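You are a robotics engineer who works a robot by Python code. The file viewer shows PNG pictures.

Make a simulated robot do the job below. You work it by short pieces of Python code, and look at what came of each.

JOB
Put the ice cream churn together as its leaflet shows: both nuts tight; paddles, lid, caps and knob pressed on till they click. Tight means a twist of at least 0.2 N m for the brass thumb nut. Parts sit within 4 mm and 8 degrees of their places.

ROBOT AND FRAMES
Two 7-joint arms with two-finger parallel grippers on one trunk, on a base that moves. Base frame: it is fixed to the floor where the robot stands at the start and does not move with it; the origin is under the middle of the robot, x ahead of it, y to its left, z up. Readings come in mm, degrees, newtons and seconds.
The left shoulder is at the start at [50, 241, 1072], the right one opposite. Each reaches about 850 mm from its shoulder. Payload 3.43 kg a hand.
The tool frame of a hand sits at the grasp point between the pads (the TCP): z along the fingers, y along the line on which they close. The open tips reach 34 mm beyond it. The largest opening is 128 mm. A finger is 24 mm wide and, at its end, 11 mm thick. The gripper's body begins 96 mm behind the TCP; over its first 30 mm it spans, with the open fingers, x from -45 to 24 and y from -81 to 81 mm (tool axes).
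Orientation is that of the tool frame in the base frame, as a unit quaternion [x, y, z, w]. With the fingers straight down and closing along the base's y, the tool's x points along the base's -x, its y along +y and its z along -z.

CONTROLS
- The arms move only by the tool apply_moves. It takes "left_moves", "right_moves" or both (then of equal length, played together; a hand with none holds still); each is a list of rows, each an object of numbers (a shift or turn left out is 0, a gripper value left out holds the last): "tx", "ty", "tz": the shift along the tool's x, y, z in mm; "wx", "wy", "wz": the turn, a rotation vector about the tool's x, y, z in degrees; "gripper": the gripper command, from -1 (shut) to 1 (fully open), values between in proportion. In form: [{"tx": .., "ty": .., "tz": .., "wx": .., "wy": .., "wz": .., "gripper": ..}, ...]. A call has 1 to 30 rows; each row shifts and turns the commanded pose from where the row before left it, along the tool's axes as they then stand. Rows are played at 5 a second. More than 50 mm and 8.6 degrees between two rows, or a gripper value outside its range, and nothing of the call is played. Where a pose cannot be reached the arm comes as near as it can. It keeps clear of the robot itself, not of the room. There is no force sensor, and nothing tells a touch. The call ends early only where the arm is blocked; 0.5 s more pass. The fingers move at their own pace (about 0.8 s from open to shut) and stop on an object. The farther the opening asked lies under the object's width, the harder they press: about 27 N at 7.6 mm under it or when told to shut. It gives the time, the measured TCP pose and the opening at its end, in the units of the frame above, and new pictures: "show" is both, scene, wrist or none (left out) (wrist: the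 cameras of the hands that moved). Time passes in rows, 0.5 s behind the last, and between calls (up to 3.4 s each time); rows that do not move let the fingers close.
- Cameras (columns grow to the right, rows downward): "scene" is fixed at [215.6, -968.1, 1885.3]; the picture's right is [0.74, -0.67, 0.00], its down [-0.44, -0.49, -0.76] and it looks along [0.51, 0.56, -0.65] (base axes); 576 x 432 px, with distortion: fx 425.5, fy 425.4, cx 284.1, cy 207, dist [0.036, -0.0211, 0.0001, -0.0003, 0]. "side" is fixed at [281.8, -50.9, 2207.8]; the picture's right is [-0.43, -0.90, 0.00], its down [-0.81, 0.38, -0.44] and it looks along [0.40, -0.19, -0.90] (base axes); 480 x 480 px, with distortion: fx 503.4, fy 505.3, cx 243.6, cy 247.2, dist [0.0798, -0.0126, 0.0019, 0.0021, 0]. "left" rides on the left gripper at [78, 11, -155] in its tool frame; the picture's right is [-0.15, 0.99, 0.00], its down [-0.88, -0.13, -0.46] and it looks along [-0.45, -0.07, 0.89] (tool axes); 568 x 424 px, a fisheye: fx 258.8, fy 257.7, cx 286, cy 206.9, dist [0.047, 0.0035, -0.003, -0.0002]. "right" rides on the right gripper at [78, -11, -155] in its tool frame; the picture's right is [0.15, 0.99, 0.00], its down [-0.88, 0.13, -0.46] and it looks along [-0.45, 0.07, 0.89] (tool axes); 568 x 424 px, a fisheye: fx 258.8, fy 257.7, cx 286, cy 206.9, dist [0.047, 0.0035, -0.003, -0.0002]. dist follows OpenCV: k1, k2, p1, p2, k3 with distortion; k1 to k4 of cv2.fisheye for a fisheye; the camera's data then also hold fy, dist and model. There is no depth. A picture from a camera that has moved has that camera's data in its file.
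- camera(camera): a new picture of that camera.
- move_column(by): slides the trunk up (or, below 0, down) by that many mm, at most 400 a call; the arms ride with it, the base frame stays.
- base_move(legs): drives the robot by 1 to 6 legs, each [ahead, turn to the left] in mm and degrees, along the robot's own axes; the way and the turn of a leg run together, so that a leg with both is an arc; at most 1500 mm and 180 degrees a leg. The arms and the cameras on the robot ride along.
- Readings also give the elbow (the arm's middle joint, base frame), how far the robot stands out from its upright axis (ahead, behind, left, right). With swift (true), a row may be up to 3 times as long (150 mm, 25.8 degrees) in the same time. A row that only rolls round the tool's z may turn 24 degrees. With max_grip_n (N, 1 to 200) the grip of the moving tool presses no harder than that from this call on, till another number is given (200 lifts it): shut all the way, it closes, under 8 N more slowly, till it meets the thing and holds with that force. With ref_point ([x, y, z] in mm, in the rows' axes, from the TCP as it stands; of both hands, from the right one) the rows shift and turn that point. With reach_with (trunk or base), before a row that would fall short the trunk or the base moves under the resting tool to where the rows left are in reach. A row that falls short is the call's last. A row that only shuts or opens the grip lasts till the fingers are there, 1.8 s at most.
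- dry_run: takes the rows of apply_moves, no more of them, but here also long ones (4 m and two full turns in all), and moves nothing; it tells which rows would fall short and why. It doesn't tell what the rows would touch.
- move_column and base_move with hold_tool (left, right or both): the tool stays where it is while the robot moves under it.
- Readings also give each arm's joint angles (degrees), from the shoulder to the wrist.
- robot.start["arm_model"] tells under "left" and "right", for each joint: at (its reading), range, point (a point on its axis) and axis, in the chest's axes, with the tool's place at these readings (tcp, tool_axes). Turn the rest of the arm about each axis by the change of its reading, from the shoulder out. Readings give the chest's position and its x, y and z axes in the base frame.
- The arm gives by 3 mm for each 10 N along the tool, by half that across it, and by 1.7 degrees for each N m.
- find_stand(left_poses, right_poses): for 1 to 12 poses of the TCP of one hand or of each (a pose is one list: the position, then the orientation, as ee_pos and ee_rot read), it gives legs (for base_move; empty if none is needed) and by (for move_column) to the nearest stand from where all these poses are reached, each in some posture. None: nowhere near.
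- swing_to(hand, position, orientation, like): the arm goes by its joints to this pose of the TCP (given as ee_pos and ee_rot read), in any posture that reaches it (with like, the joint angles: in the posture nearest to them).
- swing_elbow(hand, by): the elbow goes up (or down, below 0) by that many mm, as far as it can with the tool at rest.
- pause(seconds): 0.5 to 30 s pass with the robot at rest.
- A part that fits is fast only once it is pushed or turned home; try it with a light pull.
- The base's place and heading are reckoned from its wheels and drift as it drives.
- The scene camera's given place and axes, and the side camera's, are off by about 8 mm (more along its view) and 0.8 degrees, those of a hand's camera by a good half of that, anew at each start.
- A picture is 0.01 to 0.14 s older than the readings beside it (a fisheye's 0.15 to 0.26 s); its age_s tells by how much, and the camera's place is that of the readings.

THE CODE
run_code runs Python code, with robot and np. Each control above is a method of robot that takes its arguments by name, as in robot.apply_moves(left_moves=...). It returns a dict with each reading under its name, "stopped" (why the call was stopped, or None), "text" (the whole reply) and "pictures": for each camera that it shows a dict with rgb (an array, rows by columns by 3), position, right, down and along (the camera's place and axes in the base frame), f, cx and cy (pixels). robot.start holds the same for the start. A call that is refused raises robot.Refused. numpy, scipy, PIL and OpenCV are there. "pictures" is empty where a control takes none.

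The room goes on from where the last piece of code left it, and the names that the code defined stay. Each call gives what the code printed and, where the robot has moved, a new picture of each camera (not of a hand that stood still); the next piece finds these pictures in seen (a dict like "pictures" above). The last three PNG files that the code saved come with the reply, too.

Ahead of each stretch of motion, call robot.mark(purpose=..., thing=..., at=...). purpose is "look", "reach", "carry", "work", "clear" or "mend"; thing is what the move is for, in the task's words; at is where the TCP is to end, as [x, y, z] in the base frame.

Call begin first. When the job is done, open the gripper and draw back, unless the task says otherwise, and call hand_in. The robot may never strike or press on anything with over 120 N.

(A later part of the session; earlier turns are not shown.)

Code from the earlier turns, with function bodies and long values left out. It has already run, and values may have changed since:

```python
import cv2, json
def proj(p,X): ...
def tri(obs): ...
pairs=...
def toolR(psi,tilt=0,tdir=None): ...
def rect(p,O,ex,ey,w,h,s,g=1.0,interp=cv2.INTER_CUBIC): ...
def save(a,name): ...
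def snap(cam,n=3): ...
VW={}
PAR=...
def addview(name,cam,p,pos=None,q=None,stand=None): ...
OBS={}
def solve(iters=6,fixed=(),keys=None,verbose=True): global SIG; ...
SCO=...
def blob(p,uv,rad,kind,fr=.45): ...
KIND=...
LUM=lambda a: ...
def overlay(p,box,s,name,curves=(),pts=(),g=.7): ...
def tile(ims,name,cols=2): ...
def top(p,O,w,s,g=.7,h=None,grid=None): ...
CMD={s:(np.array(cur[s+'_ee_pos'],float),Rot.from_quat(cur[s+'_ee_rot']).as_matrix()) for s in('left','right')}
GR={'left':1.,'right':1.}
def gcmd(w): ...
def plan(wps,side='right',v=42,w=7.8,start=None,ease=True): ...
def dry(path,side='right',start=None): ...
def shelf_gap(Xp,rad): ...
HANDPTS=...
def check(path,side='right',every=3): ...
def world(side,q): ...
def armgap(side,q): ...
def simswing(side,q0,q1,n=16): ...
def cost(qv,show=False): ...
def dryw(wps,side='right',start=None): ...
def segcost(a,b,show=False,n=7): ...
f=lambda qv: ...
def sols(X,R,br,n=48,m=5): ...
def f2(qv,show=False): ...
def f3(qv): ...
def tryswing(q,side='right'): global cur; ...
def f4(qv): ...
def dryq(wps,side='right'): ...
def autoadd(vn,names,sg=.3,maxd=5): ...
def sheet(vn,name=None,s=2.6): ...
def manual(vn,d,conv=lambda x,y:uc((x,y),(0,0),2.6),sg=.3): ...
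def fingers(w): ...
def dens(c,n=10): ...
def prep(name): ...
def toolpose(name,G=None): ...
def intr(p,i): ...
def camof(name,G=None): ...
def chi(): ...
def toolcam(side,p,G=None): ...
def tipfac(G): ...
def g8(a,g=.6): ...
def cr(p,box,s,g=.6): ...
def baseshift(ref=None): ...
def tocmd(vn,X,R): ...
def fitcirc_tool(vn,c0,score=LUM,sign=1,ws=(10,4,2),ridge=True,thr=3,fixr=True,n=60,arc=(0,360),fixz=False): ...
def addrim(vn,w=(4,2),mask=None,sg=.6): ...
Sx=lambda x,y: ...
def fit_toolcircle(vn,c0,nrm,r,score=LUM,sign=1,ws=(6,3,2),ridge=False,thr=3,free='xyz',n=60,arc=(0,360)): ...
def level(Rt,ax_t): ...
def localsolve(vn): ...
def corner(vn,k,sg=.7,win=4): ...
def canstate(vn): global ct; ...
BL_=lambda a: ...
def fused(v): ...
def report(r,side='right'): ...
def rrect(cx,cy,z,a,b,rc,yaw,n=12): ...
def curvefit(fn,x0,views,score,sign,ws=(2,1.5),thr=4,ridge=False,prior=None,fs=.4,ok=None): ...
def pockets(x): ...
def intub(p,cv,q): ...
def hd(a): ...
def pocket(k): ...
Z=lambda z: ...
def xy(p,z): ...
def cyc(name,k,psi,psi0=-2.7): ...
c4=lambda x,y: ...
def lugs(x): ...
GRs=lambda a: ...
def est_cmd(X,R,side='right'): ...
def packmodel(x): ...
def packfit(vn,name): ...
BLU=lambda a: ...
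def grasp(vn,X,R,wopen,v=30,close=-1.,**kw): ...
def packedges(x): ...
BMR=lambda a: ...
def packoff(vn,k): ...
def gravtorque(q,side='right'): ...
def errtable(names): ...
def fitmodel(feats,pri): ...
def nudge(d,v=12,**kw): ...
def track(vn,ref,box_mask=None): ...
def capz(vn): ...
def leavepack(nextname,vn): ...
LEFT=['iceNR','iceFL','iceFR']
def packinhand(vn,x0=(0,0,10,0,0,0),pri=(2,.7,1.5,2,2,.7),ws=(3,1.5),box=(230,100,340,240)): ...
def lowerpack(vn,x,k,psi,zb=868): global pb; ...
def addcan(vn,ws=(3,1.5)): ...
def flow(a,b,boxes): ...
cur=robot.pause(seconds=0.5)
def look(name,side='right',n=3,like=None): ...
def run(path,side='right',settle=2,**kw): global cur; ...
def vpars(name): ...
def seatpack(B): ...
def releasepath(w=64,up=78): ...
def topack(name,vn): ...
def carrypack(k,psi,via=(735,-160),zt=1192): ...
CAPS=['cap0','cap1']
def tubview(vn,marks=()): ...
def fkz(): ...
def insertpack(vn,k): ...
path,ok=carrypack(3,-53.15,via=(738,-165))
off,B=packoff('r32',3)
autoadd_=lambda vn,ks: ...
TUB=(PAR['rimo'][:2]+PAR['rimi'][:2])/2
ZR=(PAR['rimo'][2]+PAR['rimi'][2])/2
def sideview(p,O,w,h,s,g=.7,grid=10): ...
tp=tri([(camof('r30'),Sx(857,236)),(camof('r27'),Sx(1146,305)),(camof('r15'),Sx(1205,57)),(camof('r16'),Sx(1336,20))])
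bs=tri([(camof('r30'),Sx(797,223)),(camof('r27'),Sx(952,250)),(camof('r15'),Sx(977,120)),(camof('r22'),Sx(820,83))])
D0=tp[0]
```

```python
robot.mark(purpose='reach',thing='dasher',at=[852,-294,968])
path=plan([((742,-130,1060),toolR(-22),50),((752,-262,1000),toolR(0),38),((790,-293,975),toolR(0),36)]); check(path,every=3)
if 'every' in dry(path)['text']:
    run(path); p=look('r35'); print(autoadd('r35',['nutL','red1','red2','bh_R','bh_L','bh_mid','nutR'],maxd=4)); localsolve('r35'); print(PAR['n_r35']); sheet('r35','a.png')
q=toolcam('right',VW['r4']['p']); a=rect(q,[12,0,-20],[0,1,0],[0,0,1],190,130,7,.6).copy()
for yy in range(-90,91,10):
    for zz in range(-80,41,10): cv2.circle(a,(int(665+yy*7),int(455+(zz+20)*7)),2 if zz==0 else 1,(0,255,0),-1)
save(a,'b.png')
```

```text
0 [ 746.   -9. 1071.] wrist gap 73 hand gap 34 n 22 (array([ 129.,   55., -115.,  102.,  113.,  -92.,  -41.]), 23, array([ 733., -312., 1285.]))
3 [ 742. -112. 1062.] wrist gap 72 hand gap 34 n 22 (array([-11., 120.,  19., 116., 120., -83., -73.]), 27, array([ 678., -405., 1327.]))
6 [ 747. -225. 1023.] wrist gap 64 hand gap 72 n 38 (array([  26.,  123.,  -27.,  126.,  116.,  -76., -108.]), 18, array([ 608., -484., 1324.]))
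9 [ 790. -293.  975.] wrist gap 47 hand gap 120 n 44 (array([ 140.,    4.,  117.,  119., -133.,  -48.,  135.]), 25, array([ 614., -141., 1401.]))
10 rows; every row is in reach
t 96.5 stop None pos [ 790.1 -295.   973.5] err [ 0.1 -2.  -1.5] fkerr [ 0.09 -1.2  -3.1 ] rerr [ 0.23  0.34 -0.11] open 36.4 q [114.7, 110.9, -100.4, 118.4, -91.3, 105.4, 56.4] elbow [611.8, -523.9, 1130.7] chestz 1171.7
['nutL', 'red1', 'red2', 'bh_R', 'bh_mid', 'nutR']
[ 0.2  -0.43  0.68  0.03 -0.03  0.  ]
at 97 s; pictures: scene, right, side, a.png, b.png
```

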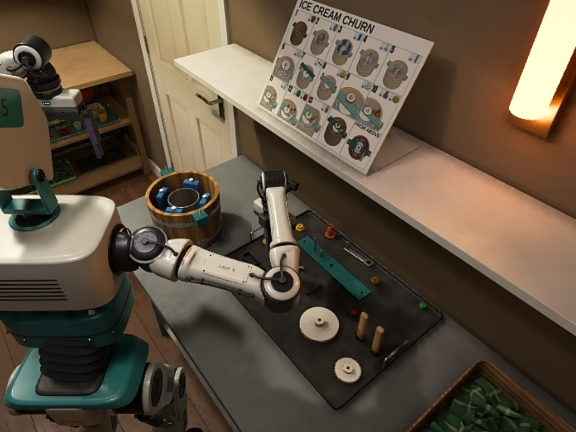

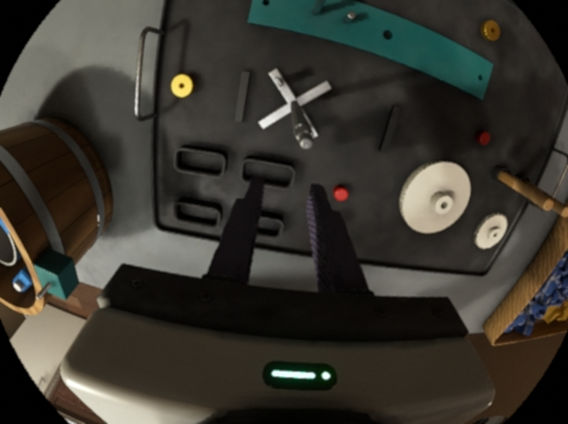

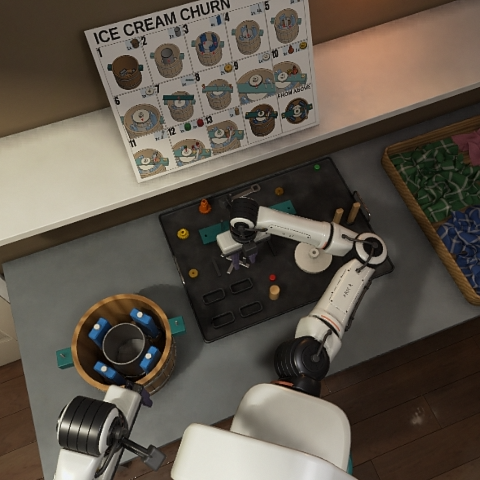

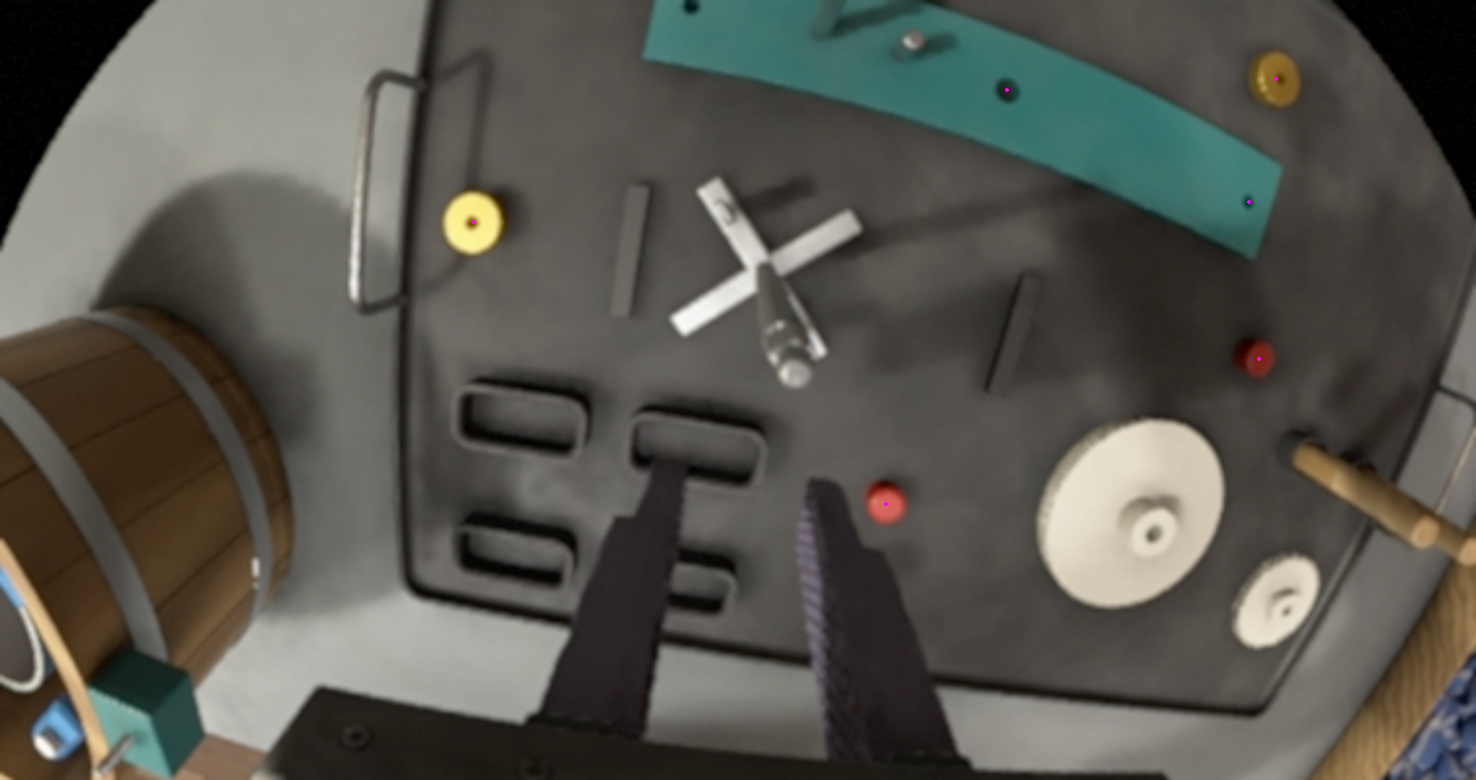

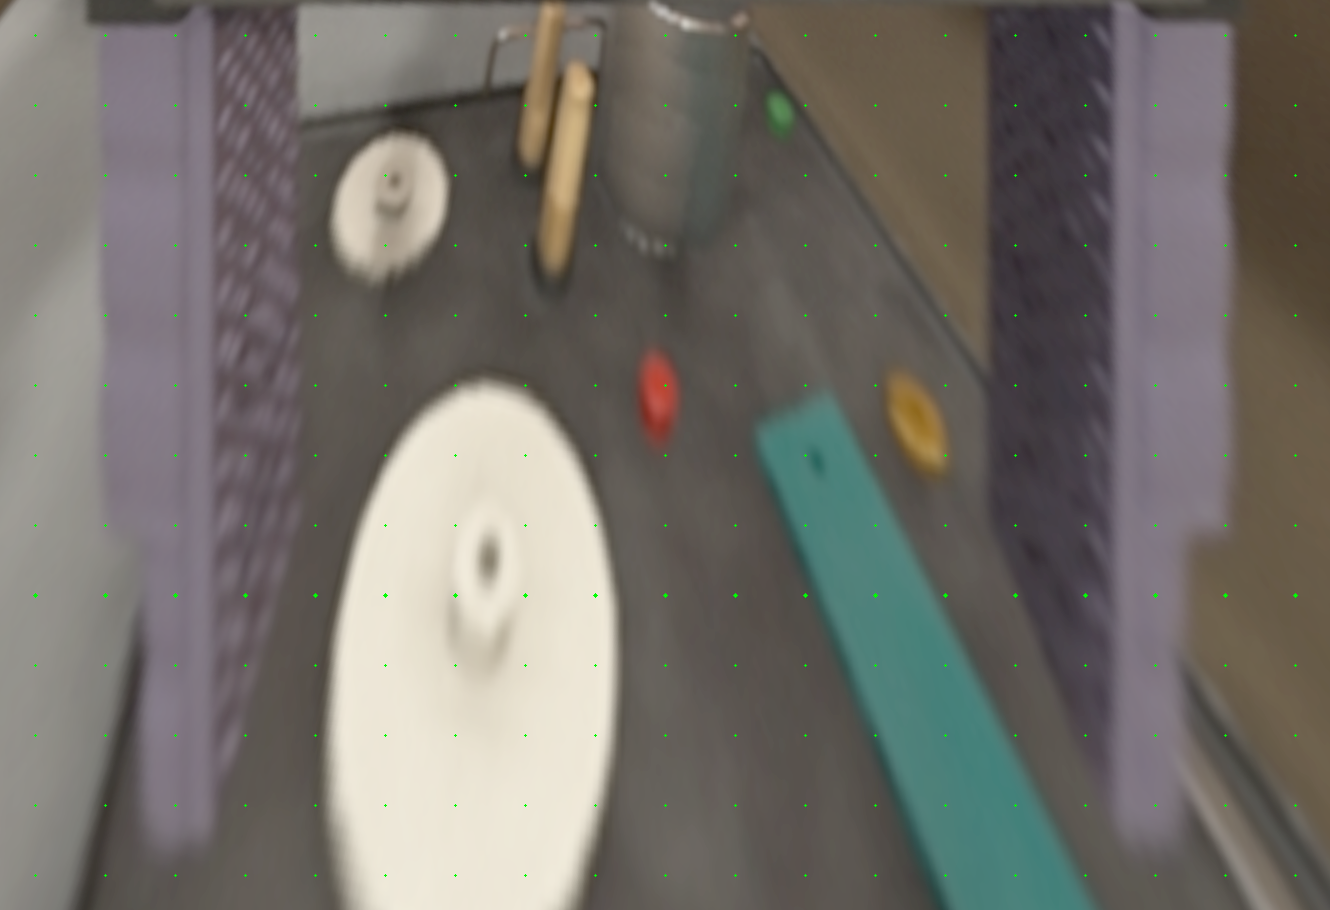

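```python
tp=tri([(camof('r30'),Sx(857,236)),(camof('r27'),Sx(1146,305)),(camof('r35'),Sx(794,373)),(camof('r16'),Sx(1336,20))]); print(tp); D0=tp[0]
Xc,Rc=tocmd('r35',xy(D0,968),toolR(0)); X,R=CMD['right']
path=plan([(np.array([X[0]+25,Xc[1],Xc[2]+2]),Rc,32),(Xc,Rc,26)],v=28)
run(path+[(Xc,Rc,gcmd(26)),(Xc,Rc,-1.)],settle=1); p=look('r36'); print(autoadd('r36',['nutL','red1','red2','bh_R','bh_L','bh_mid','nutR','yellow'],maxd=4)); localsolve('r36'); print(PAR['n_r36'],toolpose('r36')[0]); sheet('r36','a.png')
```

```text
(array([ 851.9 , -293.93, 1021.33]), array([0.58, 0.11, 0.57, 0.46]))
t 98.8 stop None pos [ 851.5 -292.9  969.2] err [-0.28 -0.64 -0.24] fkerr [ 0.08 -0.52 -3.06] rerr [ 0.06 -0.12  0.06] open 9.1 q [112.4, 103.3, -102.0, 104.4, -92.7, 100.7, 49.6] elbow [645.7, -504.3, 1151.8] chestz 1171.7
['nutL', 'red1', 'red2', 'bh_R', 'bh_L', 'bh_mid', 'nutR', 'yellow']
[ 0.41 -0.12  0.64 -0.01  0.03 -0.11] [ 851.94 -292.71  968.43]
at 99 s; pictures: scene, right, side, a.png
```

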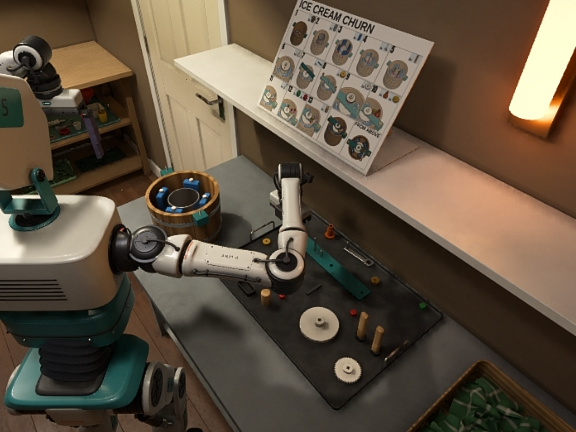

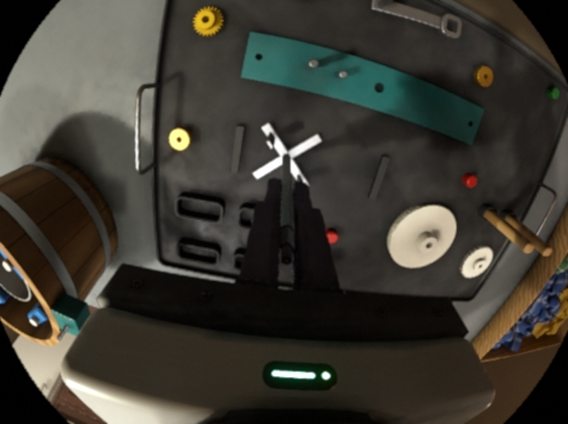

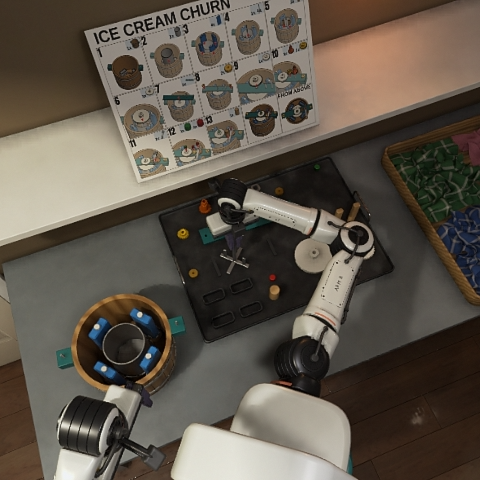

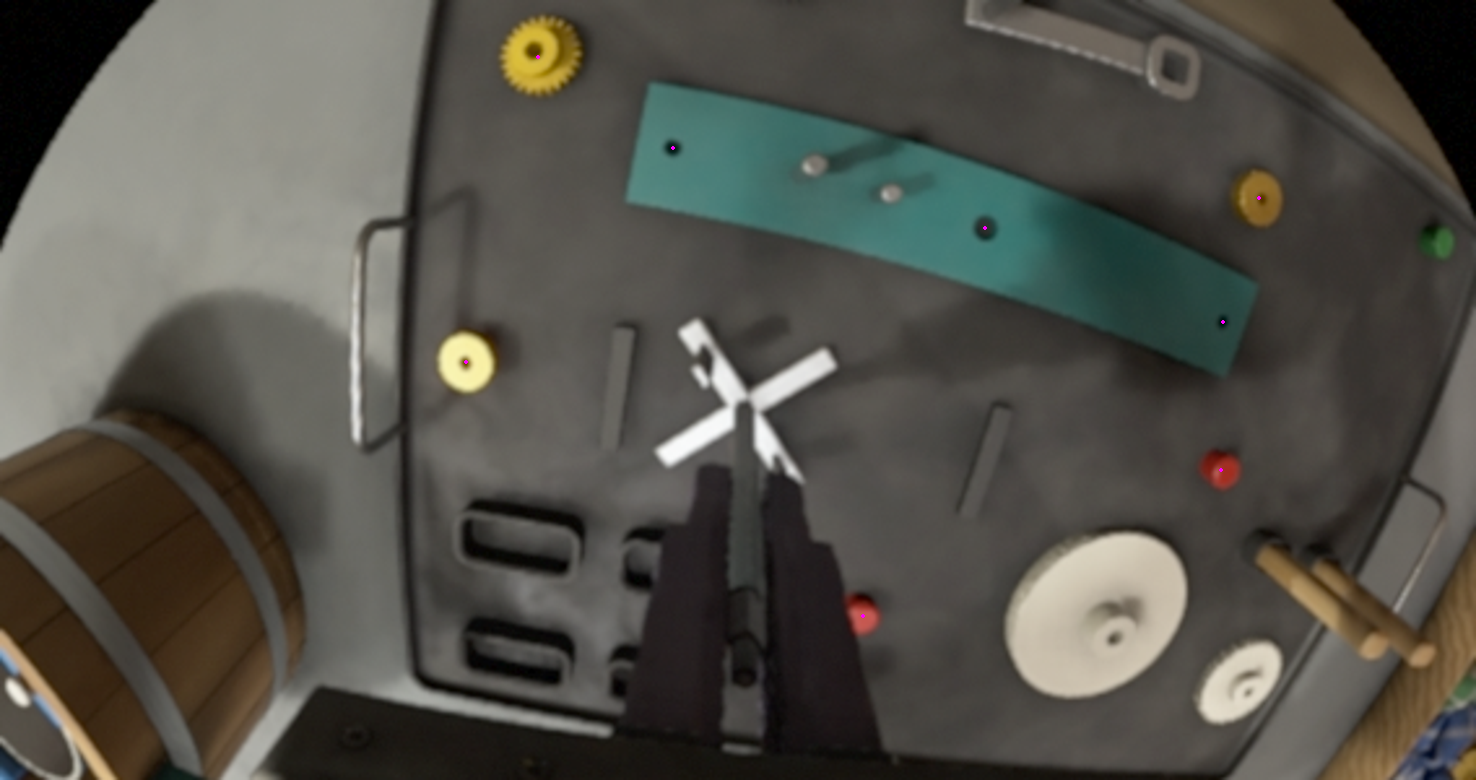

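```python
def gaps(path):
    pp=[(x,R_) for x,R_,g in path]; print('rows',len(pp),'shelf/wall gaps: hand %.0f wrist %.0f'%(min(min(shelf_gap(x+R_@h,0) for h in HANDPTS) for x,R_ in pp),min(shelf_gap(x-236*R_[:,2],52) for x,R_ in pp)))
def reach_ok(path,extra=(),side='right'):
    pp=[(x,R_) for x,R_,g in path]; k=int(np.ceil((len(pp)+len(extra))/29)); pp=(pp[k-1::k]+([pp[-1]] if len(pp)%k else []) if k>1 else pp)+list(extra)
    t=dryq(pp,side); print(t); return 'every' in t
CAN=(PAR['cano'][:2]+PAR['cani'][:2])/2
X,R=CMD['right']; robot.mark(purpose='carry',thing='dasher',at=[float(x) for x in xy(CAN,980)])
path=plan([(X+[-3,2,24],R),((790,-240,1005),toolR(5)),((738,-168,1050),toolR(15)),((722,-145,1150),toolR(30)),((716,-85,1180),toolR(43)),(xy(CAN,1165),toolR(43))]); gaps(path); print(np.round([p[0] for p in path]).tolist())
if reach_ok(path,[(xy(CAN,980),toolR(43))]):
    run(path); p=tubview('r37',['nutL','yellow','bh_L']); print(PAR['n_r37']); sheet('r37','a.png')
```

```text
rows 14 shelf/wall gaps: hand 31 wrist 4
[[848.0, -290.0, 994.0], [817.0, -265.0, 1001.0], [787.0, -236.0, 1006.0], [763.0, -205.0, 1020.0], [743.0, -175.0, 1041.0], [732.0, -160.0, 1077.0], [726.0, -154.0, 1118.0], [721.0, -142.0, 1154.0], [718.0, -108.0, 1175.0], [714.0, -67.0, 1180.0], [711.0, -26.0, 1179.0], [707.0, 16.0, 1176.0], [704.0, 57.0, 1169.0], [703.0, 75.0, 1165.0]]
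every row is in reach
t 102.3 stop None pos [ 704.4   72.8 1161.3] err [ 1.32 -2.21 -3.7 ] fkerr [ 0.49 -2.07 -4.48] rerr [ 0.    0.   -0.18] open 9.1 q [128.5, 35.8, -106.0, 83.7, -60.2, 100.9, 51.8] elbow [710.8, -220.4, 1329.4] chestz 1170.8
[ 0.18  0.32  0.14 -0.02 -0.01 -0.06]
at 102 s; pictures: scene, right, side, a.png
```

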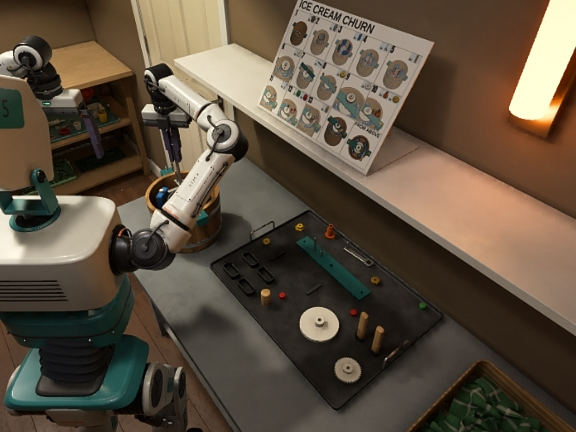

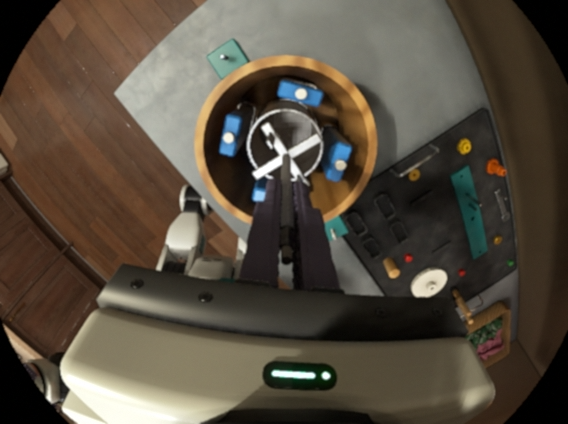

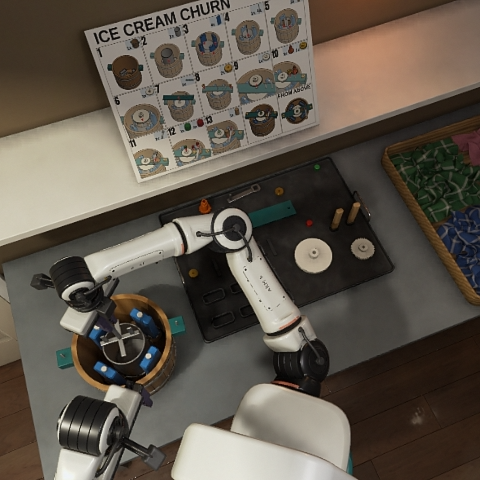

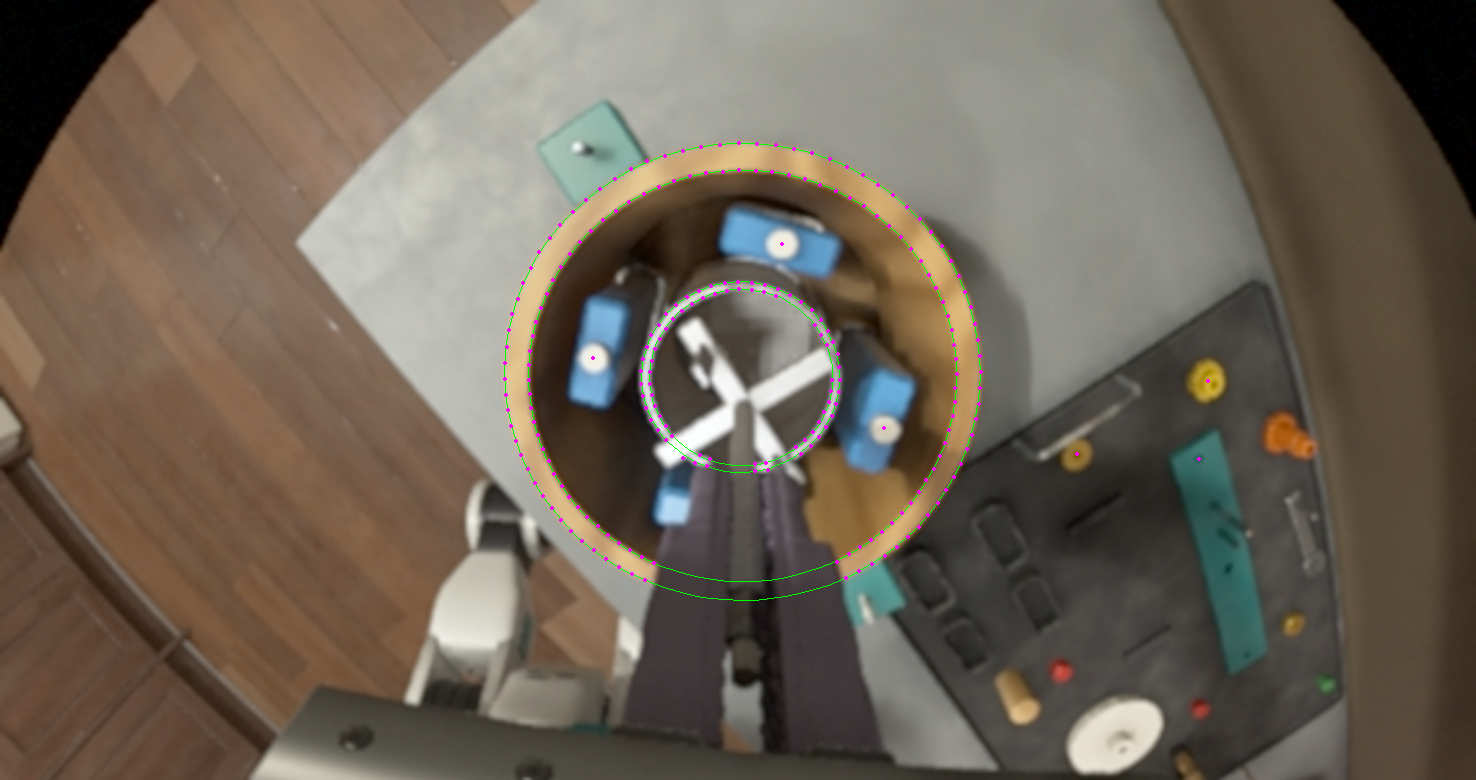

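```python
def crossmodel(x):  # cx,cy,z,yaw,L,W
    out=[]
    for k in range(4):
        u=hd(x[3]+90*k); v=hd(x[3]+90*k+90); O=np.array(x[:3])
        out+=[np.linspace(O+u*11-v*x[5],O+u*(x[4]-2)-v*x[5],8),np.linspace(O+u*x[4]-v*2.5,O+u*x[4]+v*2.5,3),np.linspace(O+u*(x[4]-2)+v*x[5],O+u*11+v*x[5],8)]
    return out
cw,data,m=curvefit(crossmodel,[D0[0],D0[1],832,39,45,5],['r30','r35','r27'],LUM,0,ws=(2,1.2),thr=10,prior=[2,2,2,3,2,1]); print('on tray',cw,m)
tc=toolcam('right',VW['r36']['p']); zt=toolpose('r36')[0][2]-cw[2]
ctool,data,m=curvefit(crossmodel,[0,0,zt,-39,cw[4],cw[5]],[tc],LUM,0,ws=(2,1.2),thr=15,prior=[2,2,.01,3,.5,.3]); print('in tool',ctool,m)
tile([overlay(tc,(235,105,335,205),6,None,crossmodel(ctool)),overlay(toolcam('right',VW['r37']['p']),(235,105,335,205),6,None,crossmodel(ctool))],'a.png')
Xt,Rt=toolpose('r37'); cc=Xt+Rt@ctool[:3]; print('cross',cc,'can',CAN,'tub',TUB)
```

```text
on tray [ 851.95 -294.04  828.31   40.1    46.44    5.52] 0.17979911475732818
in tool [ -0.14  -0.15 140.12 -40.38  46.28   5.34] 0.06534838509530894
cross [ 703.56   73.4  1020.99] can [703.08  75.01] tub [703.43  74.07]
at 102 s; pictures: a.png
```

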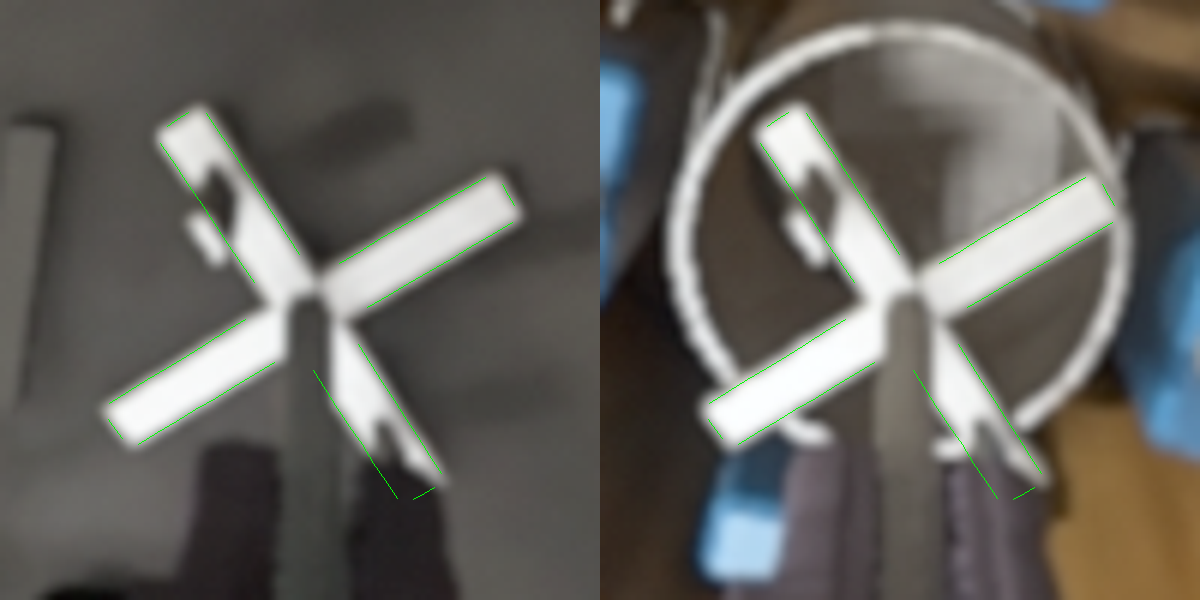

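```python
X,R=CMD['right']; d=np.r_[CAN-cc[:2],0]
run(plan([(X+d+Z(-36),R)],v=20,ease=False)); p=tubview('r38'); Xt,Rt=toolpose('r38'); cc=Xt+Rt@ctool[:3]; print('cross',cc,'can',CAN,PAR['n_r38'],Rt[:,2]*57.3)
```

```text
t 103.2 stop None pos [ 702.8   74.  1124.1] err [ 0.2  -2.63 -4.9 ] fkerr [ 0.71 -2.31 -5.05] rerr [ 0.    0.   -0.29] open 9.1 q [126.3, 37.4, -108.0, 88.3, -62.0, 96.1, 53.3] elbow [714.8, -223.7, 1320.4] chestz 1172.5
cross [702.6   75.34 984.93] can [703.08  75.01] [ 0.31  0.68  0.66  0.01  0.02 -0.01] [ -0.05   0.05 -57.3 ]
at 103 s; pictures: scene, right, side
```

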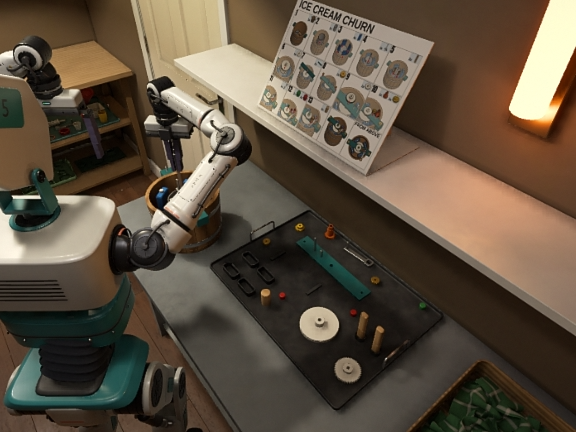

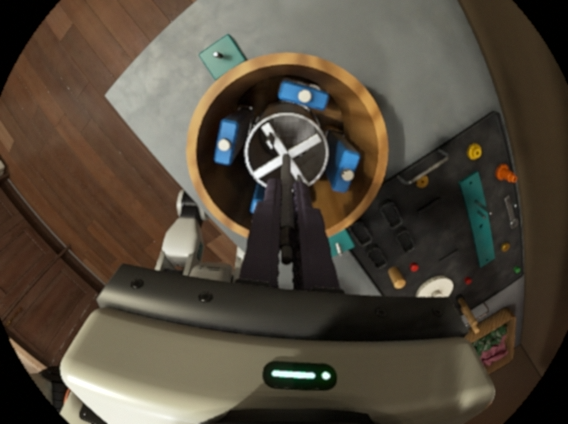

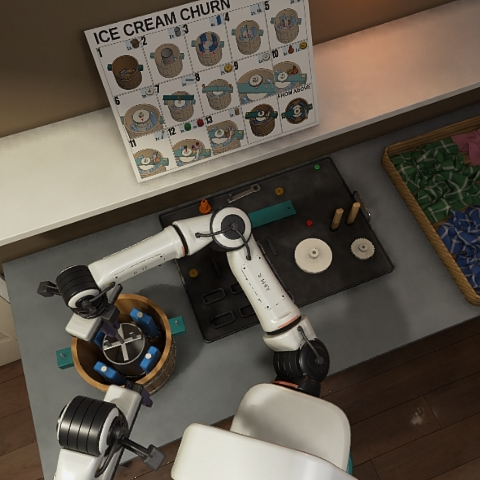

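```python
print(PAR['canrim2'],PAR['canrim'],PAR['cano'])
X,R=CMD['right']; d=np.r_[(CAN+TUB)/2-cc[:2],0]
run([(X+d+Z(-12),R,-1.),(X+d+Z(-26),R,-1.)]+plan([(X+d+Z(-137),R)],v=32,start=(X+d+Z(-26),R))); p=tubview('r39'); Xt,Rt=toolpose('r39'); cc=Xt+Rt@ctool[:3]; print('cross',cc,'can',CAN,PAR['n_r39'],Rt[:,2]*57.3); sheet('r39','a.png')
```

```text
[ 978.97 -632.04  963.89   50.59] [ 919.65 -660.82  964.04   51.16] [702.94  75.13 972.25  52.26]
t 105.1 stop None pos [701.6  75.4 989.3] err [-1.65 -0.43 -2.7 ] fkerr [-1.39  0.16 -2.01] rerr [ 0.    0.   -0.29] open 9.1 q [115.3, 40.2, -114.3, 98.2, -71.9, 80.4, 57.9] elbow [739.9, -221.3, 1269.1] chestz 1170.4
cross [701.62  76.78 848.52] can [703.08  75.01] [ 0.44  0.76 -1.08  0.04  0.07 -0.03] [ -0.05   0.04 -57.3 ]
at 105 s; pictures: scene, right, side, a.png
```

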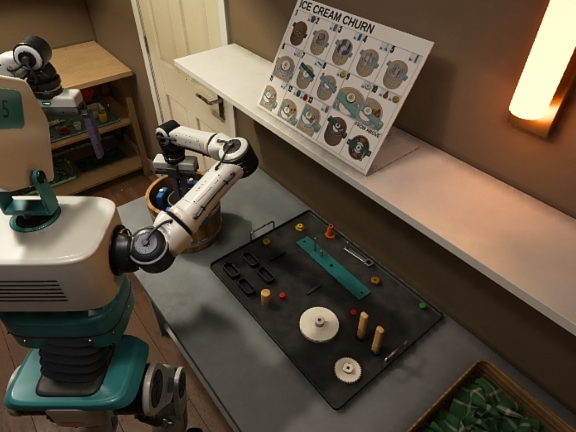

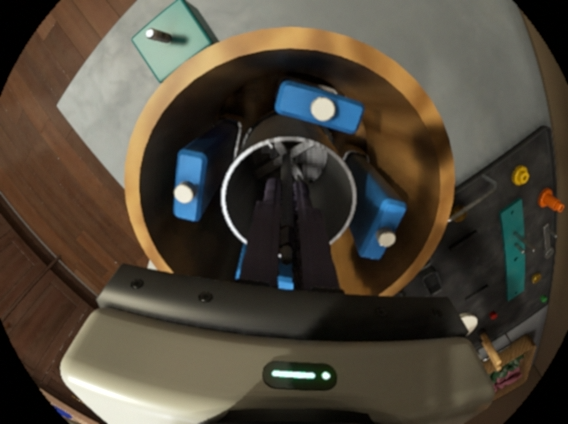

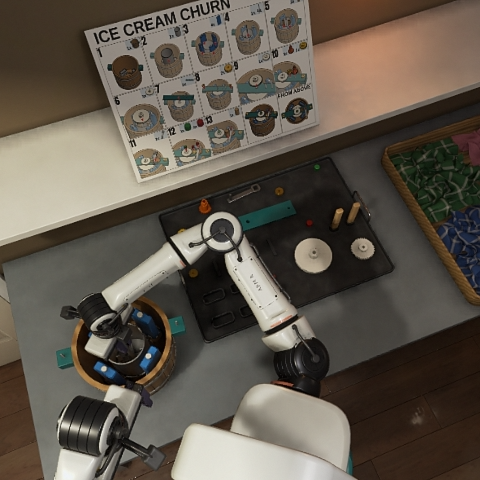

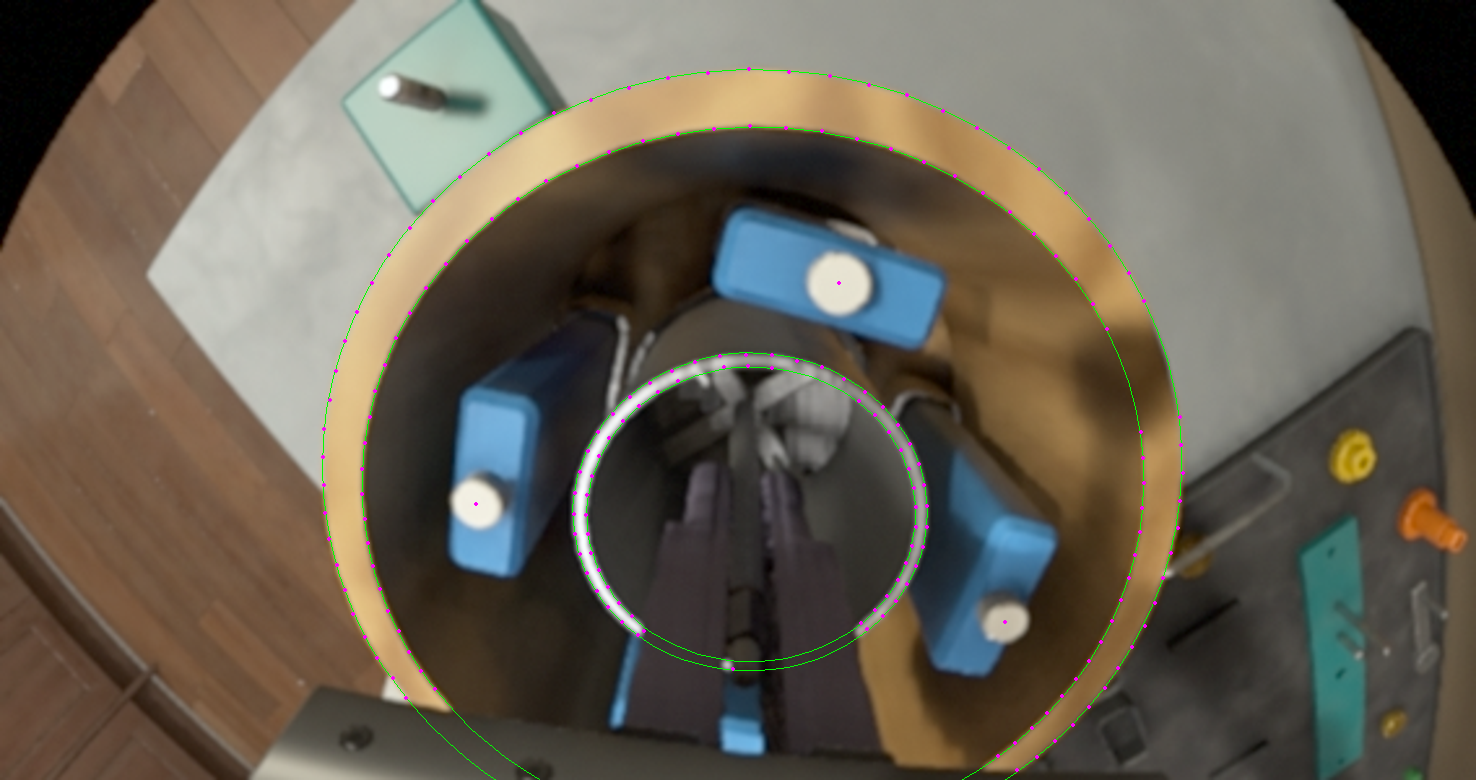

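```python
X,R=CMD['right']; d=np.r_[(CAN+TUB)/2-cc[:2],0]
run([(X+d+Z(-3),R,-1.),(X+d+Z(-7),R,-1.),(X+d+Z(-10.5),R,-1.)]); p=tubview('r40'); Xt,Rt=toolpose('r40'); cc=Xt+Rt@ctool[:3]; print('cross',cc,'can',CAN,PAR['n_r40'],Rt[:,2]*57.3)
print(flow(VW['r39']['p'],VW['r40']['p'],[(274,220,298,268)]))
```

```text
t 106.2 stop None pos [705.6  74.2 982.3] err [0.72 0.6  0.8 ] fkerr [0.01 0.82 1.08] rerr [ 0.    0.   -0.18] open 9.1 q [114.5, 40.6, -114.6, 98.2, -72.6, 79.8, 57.5] elbow [739.4, -217.7, 1263.7] chestz 1170.4
cross [704.44  75.07 841.16] can [703.08  75.01] [-0.07  0.25 -1.14  0.05  0.04 -0.05] [ -0.06   0.06 -57.3 ]
[array([0.87, 6.08])]
at 106 s; pictures: scene, right, side
```

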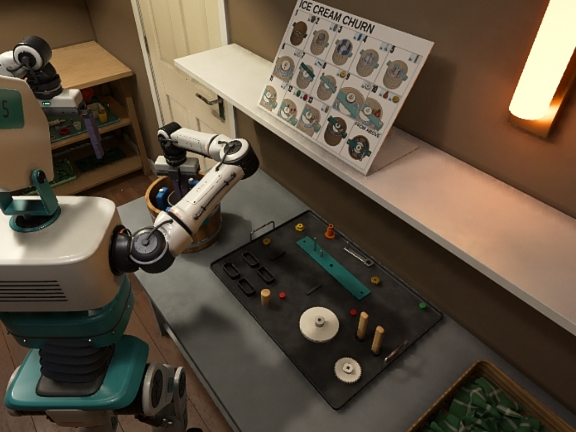

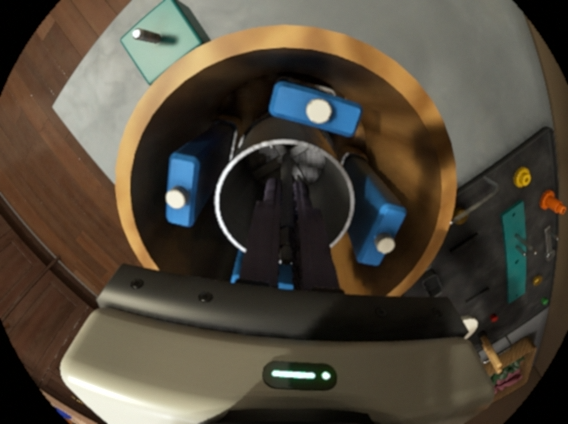

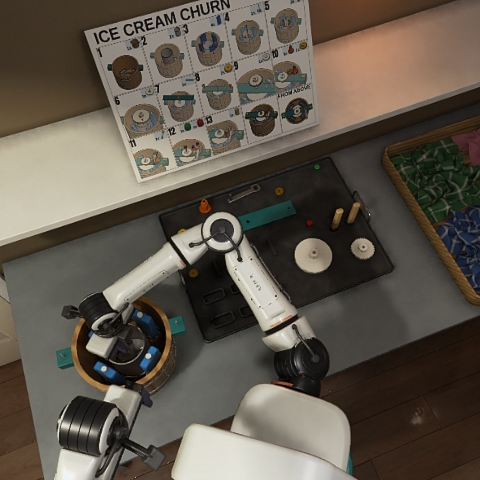

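```python
X,R=CMD['right']; robot.mark(purpose='clear',thing='dasher',at=[704,-10,1090])
GR['right']=gcmd(26); path=[(X+Z(2),R,gcmd(26))]+plan([(X+Z(102),R,28),((712,-11,1092),toolR(84),30)],start=(X+Z(2),R)); run(path)
p=tubview('r41'); print(PAR['n_r41'])
a=top(p,[CAN[0],CAN[1],841],130,7,g=.5,grid=10); save(a,'a.png')
pp=[tri([(camof('r6'),Sx(801,546)),(camof('r5'),Sx(957,455)),(camof('side'),pairs['pad1'][0]),(camof('scene'),pairs['pad1'][1]),(camof('r7'),Sx(906,742))]),tri([(camof('r6'),Sx(928,481)),(camof('r5'),Sx(1026,504)),(camof('side'),pairs['pad2'][0]),(camof('scene'),pairs['pad2'][1])])]; print(pp)
PADS=[pp[0][0],pp[1][0]]
tile([top(camof('r6'),[820,-645,PADS[0][2]],110,6,grid=10),sideview(camof('r5'),xy(PADS[0],885),70,140,5),sideview(camof('scene'),xy(PADS[0],885),70,140,5),sideview(camof('r4'),xy(PADS[0],885),70,140,5)],'b.png',2)
```

```text
t 109.0 stop None pos [ 712.7  -10.7 1092.3] err [0.7 0.3 0.3] fkerr [0.8  1.33 1.72] rerr [ 0.    0.   -0.16] open 29.6 q [126.1, 54.4, -106.4, 105.2, -66.5, 97.7, 13.7] elbow [735.0, -303.7, 1281.1] chestz 1170.4
[-0.26  0.56 -0.29  0.06  0.06  0.15]
[(array([ 823.94, -617.74,  933.87]), array([1.96, 0.24, 0.33, 0.67, 1.27])), (array([ 822.08, -672.78,  932.54]), array([0.97, 0.65, 0.7 , 0.55]))]
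at 109 s; pictures: scene, right, side, a.png, b.png
```

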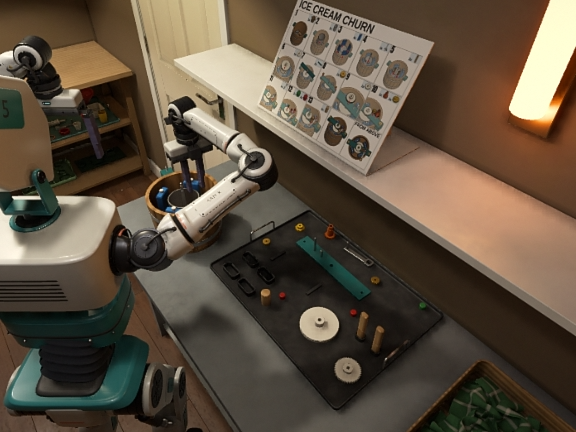

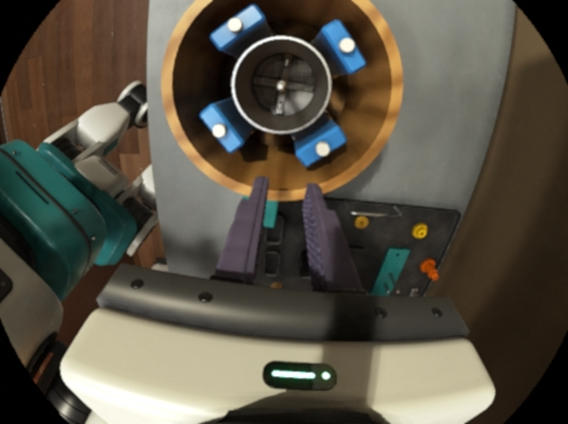

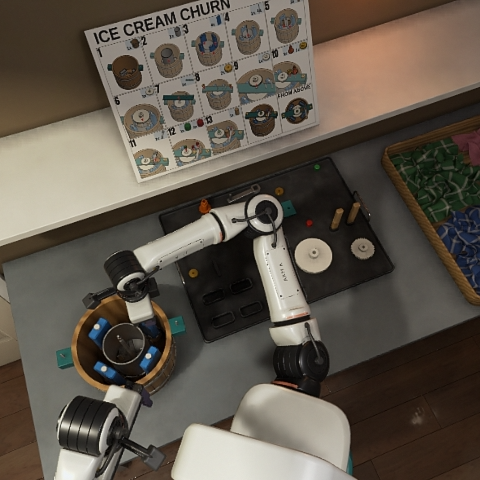

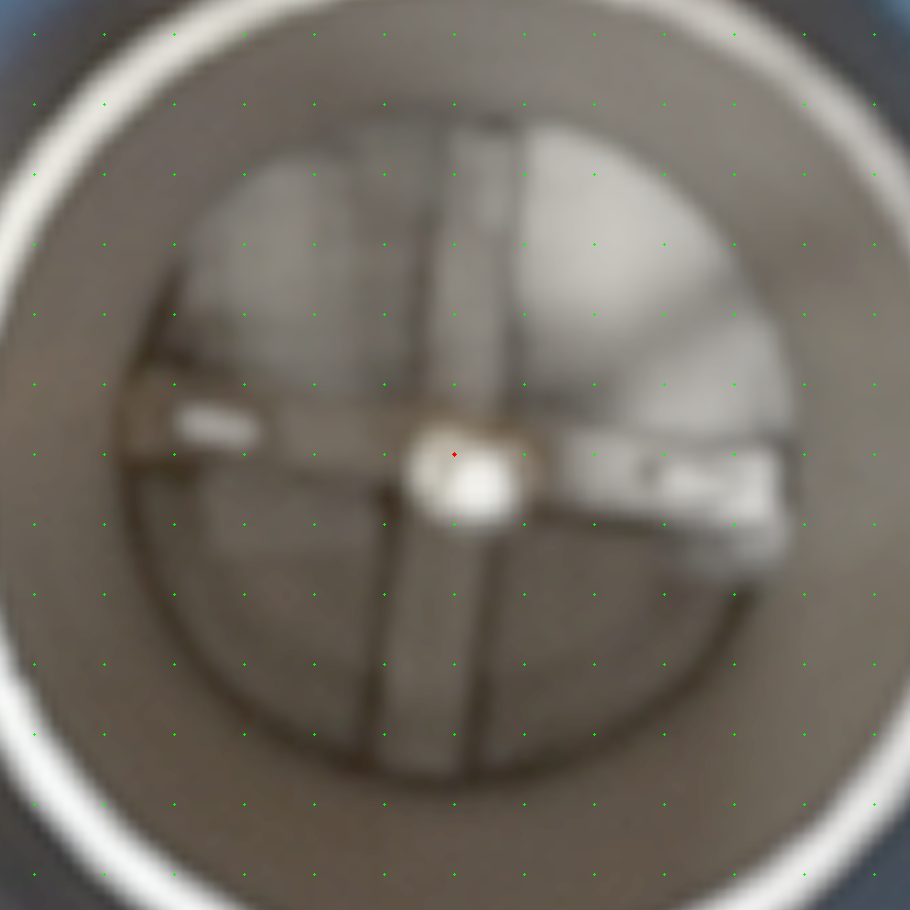

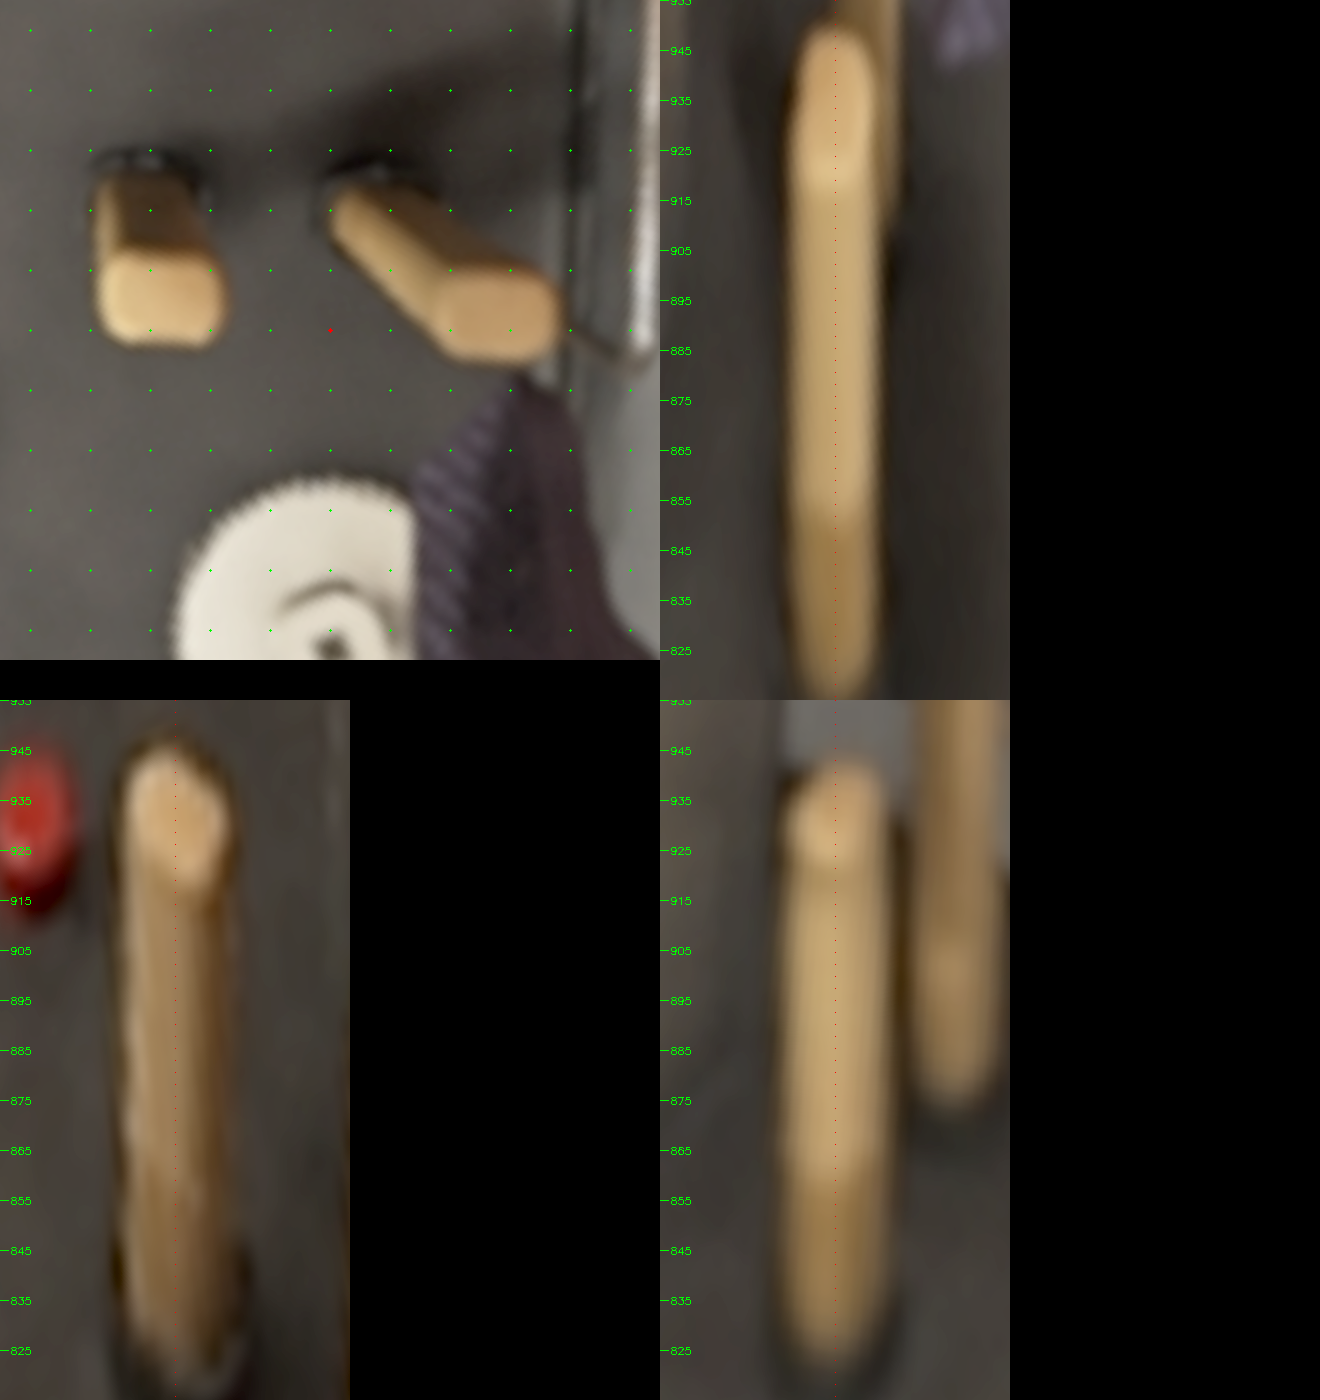

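```python
SCO['lum']=LUM
tabs=[]
for s in(0,180):
    X0=xy(cw[:2],871)+32*hd(cw[3]+s); ob=[]
    for vn in('r15','r16','r27','r29','r36','r5'):
        if vn=='r36' and s: continue
        p=camof(vn); uv=proj(p,X0); b=blob(p,uv,3.2*p['f']/np.linalg.norm(X0-p['position']),'lum',fr=.6)
        if np.linalg.norm(b-uv)<4: ob.append((p,b))
    X,e=tri(ob); d=X-xy(cw[:2],X[2]); print(X,e,'r %.2f a %.1f'%(np.linalg.norm(d),np.degrees(np.arctan2(d[1],d[0]))),'height',X[2]-cw[2]); tabs.append(X)
print('span/2',np.linalg.norm(tabs[0]-tabs[1])/2)
p=camof('r41'); TH=np.mean([t[2] for t in tabs])-cw[2]
tile([top(p,[CAN[0],CAN[1],841.2+TH],100,7,g=.5,grid=10),top(p,[CAN[0],CAN[1],1034.5],50,14,g=.7,grid=5),top(camof('r27'),xy(cw[:2],cw[2]+TH),100,7,grid=10),top(camof('r16'),xy(cw[:2],cw[2]+TH),100,7,grid=10)],'a.png')
```

```text
[ 876.02 -273.73  872.41] [0.27 0.03 0.42 0.27 0.95 0.64] r 31.49 a 40.2 height 44.09838122408382
[ 828.47 -314.25  872.34] [0.21 0.19 0.22 0.58 0.18] r 30.98 a -139.3 height 44.03137253621753
span/2 31.23641125686273
at 109 s; pictures: a.png
```

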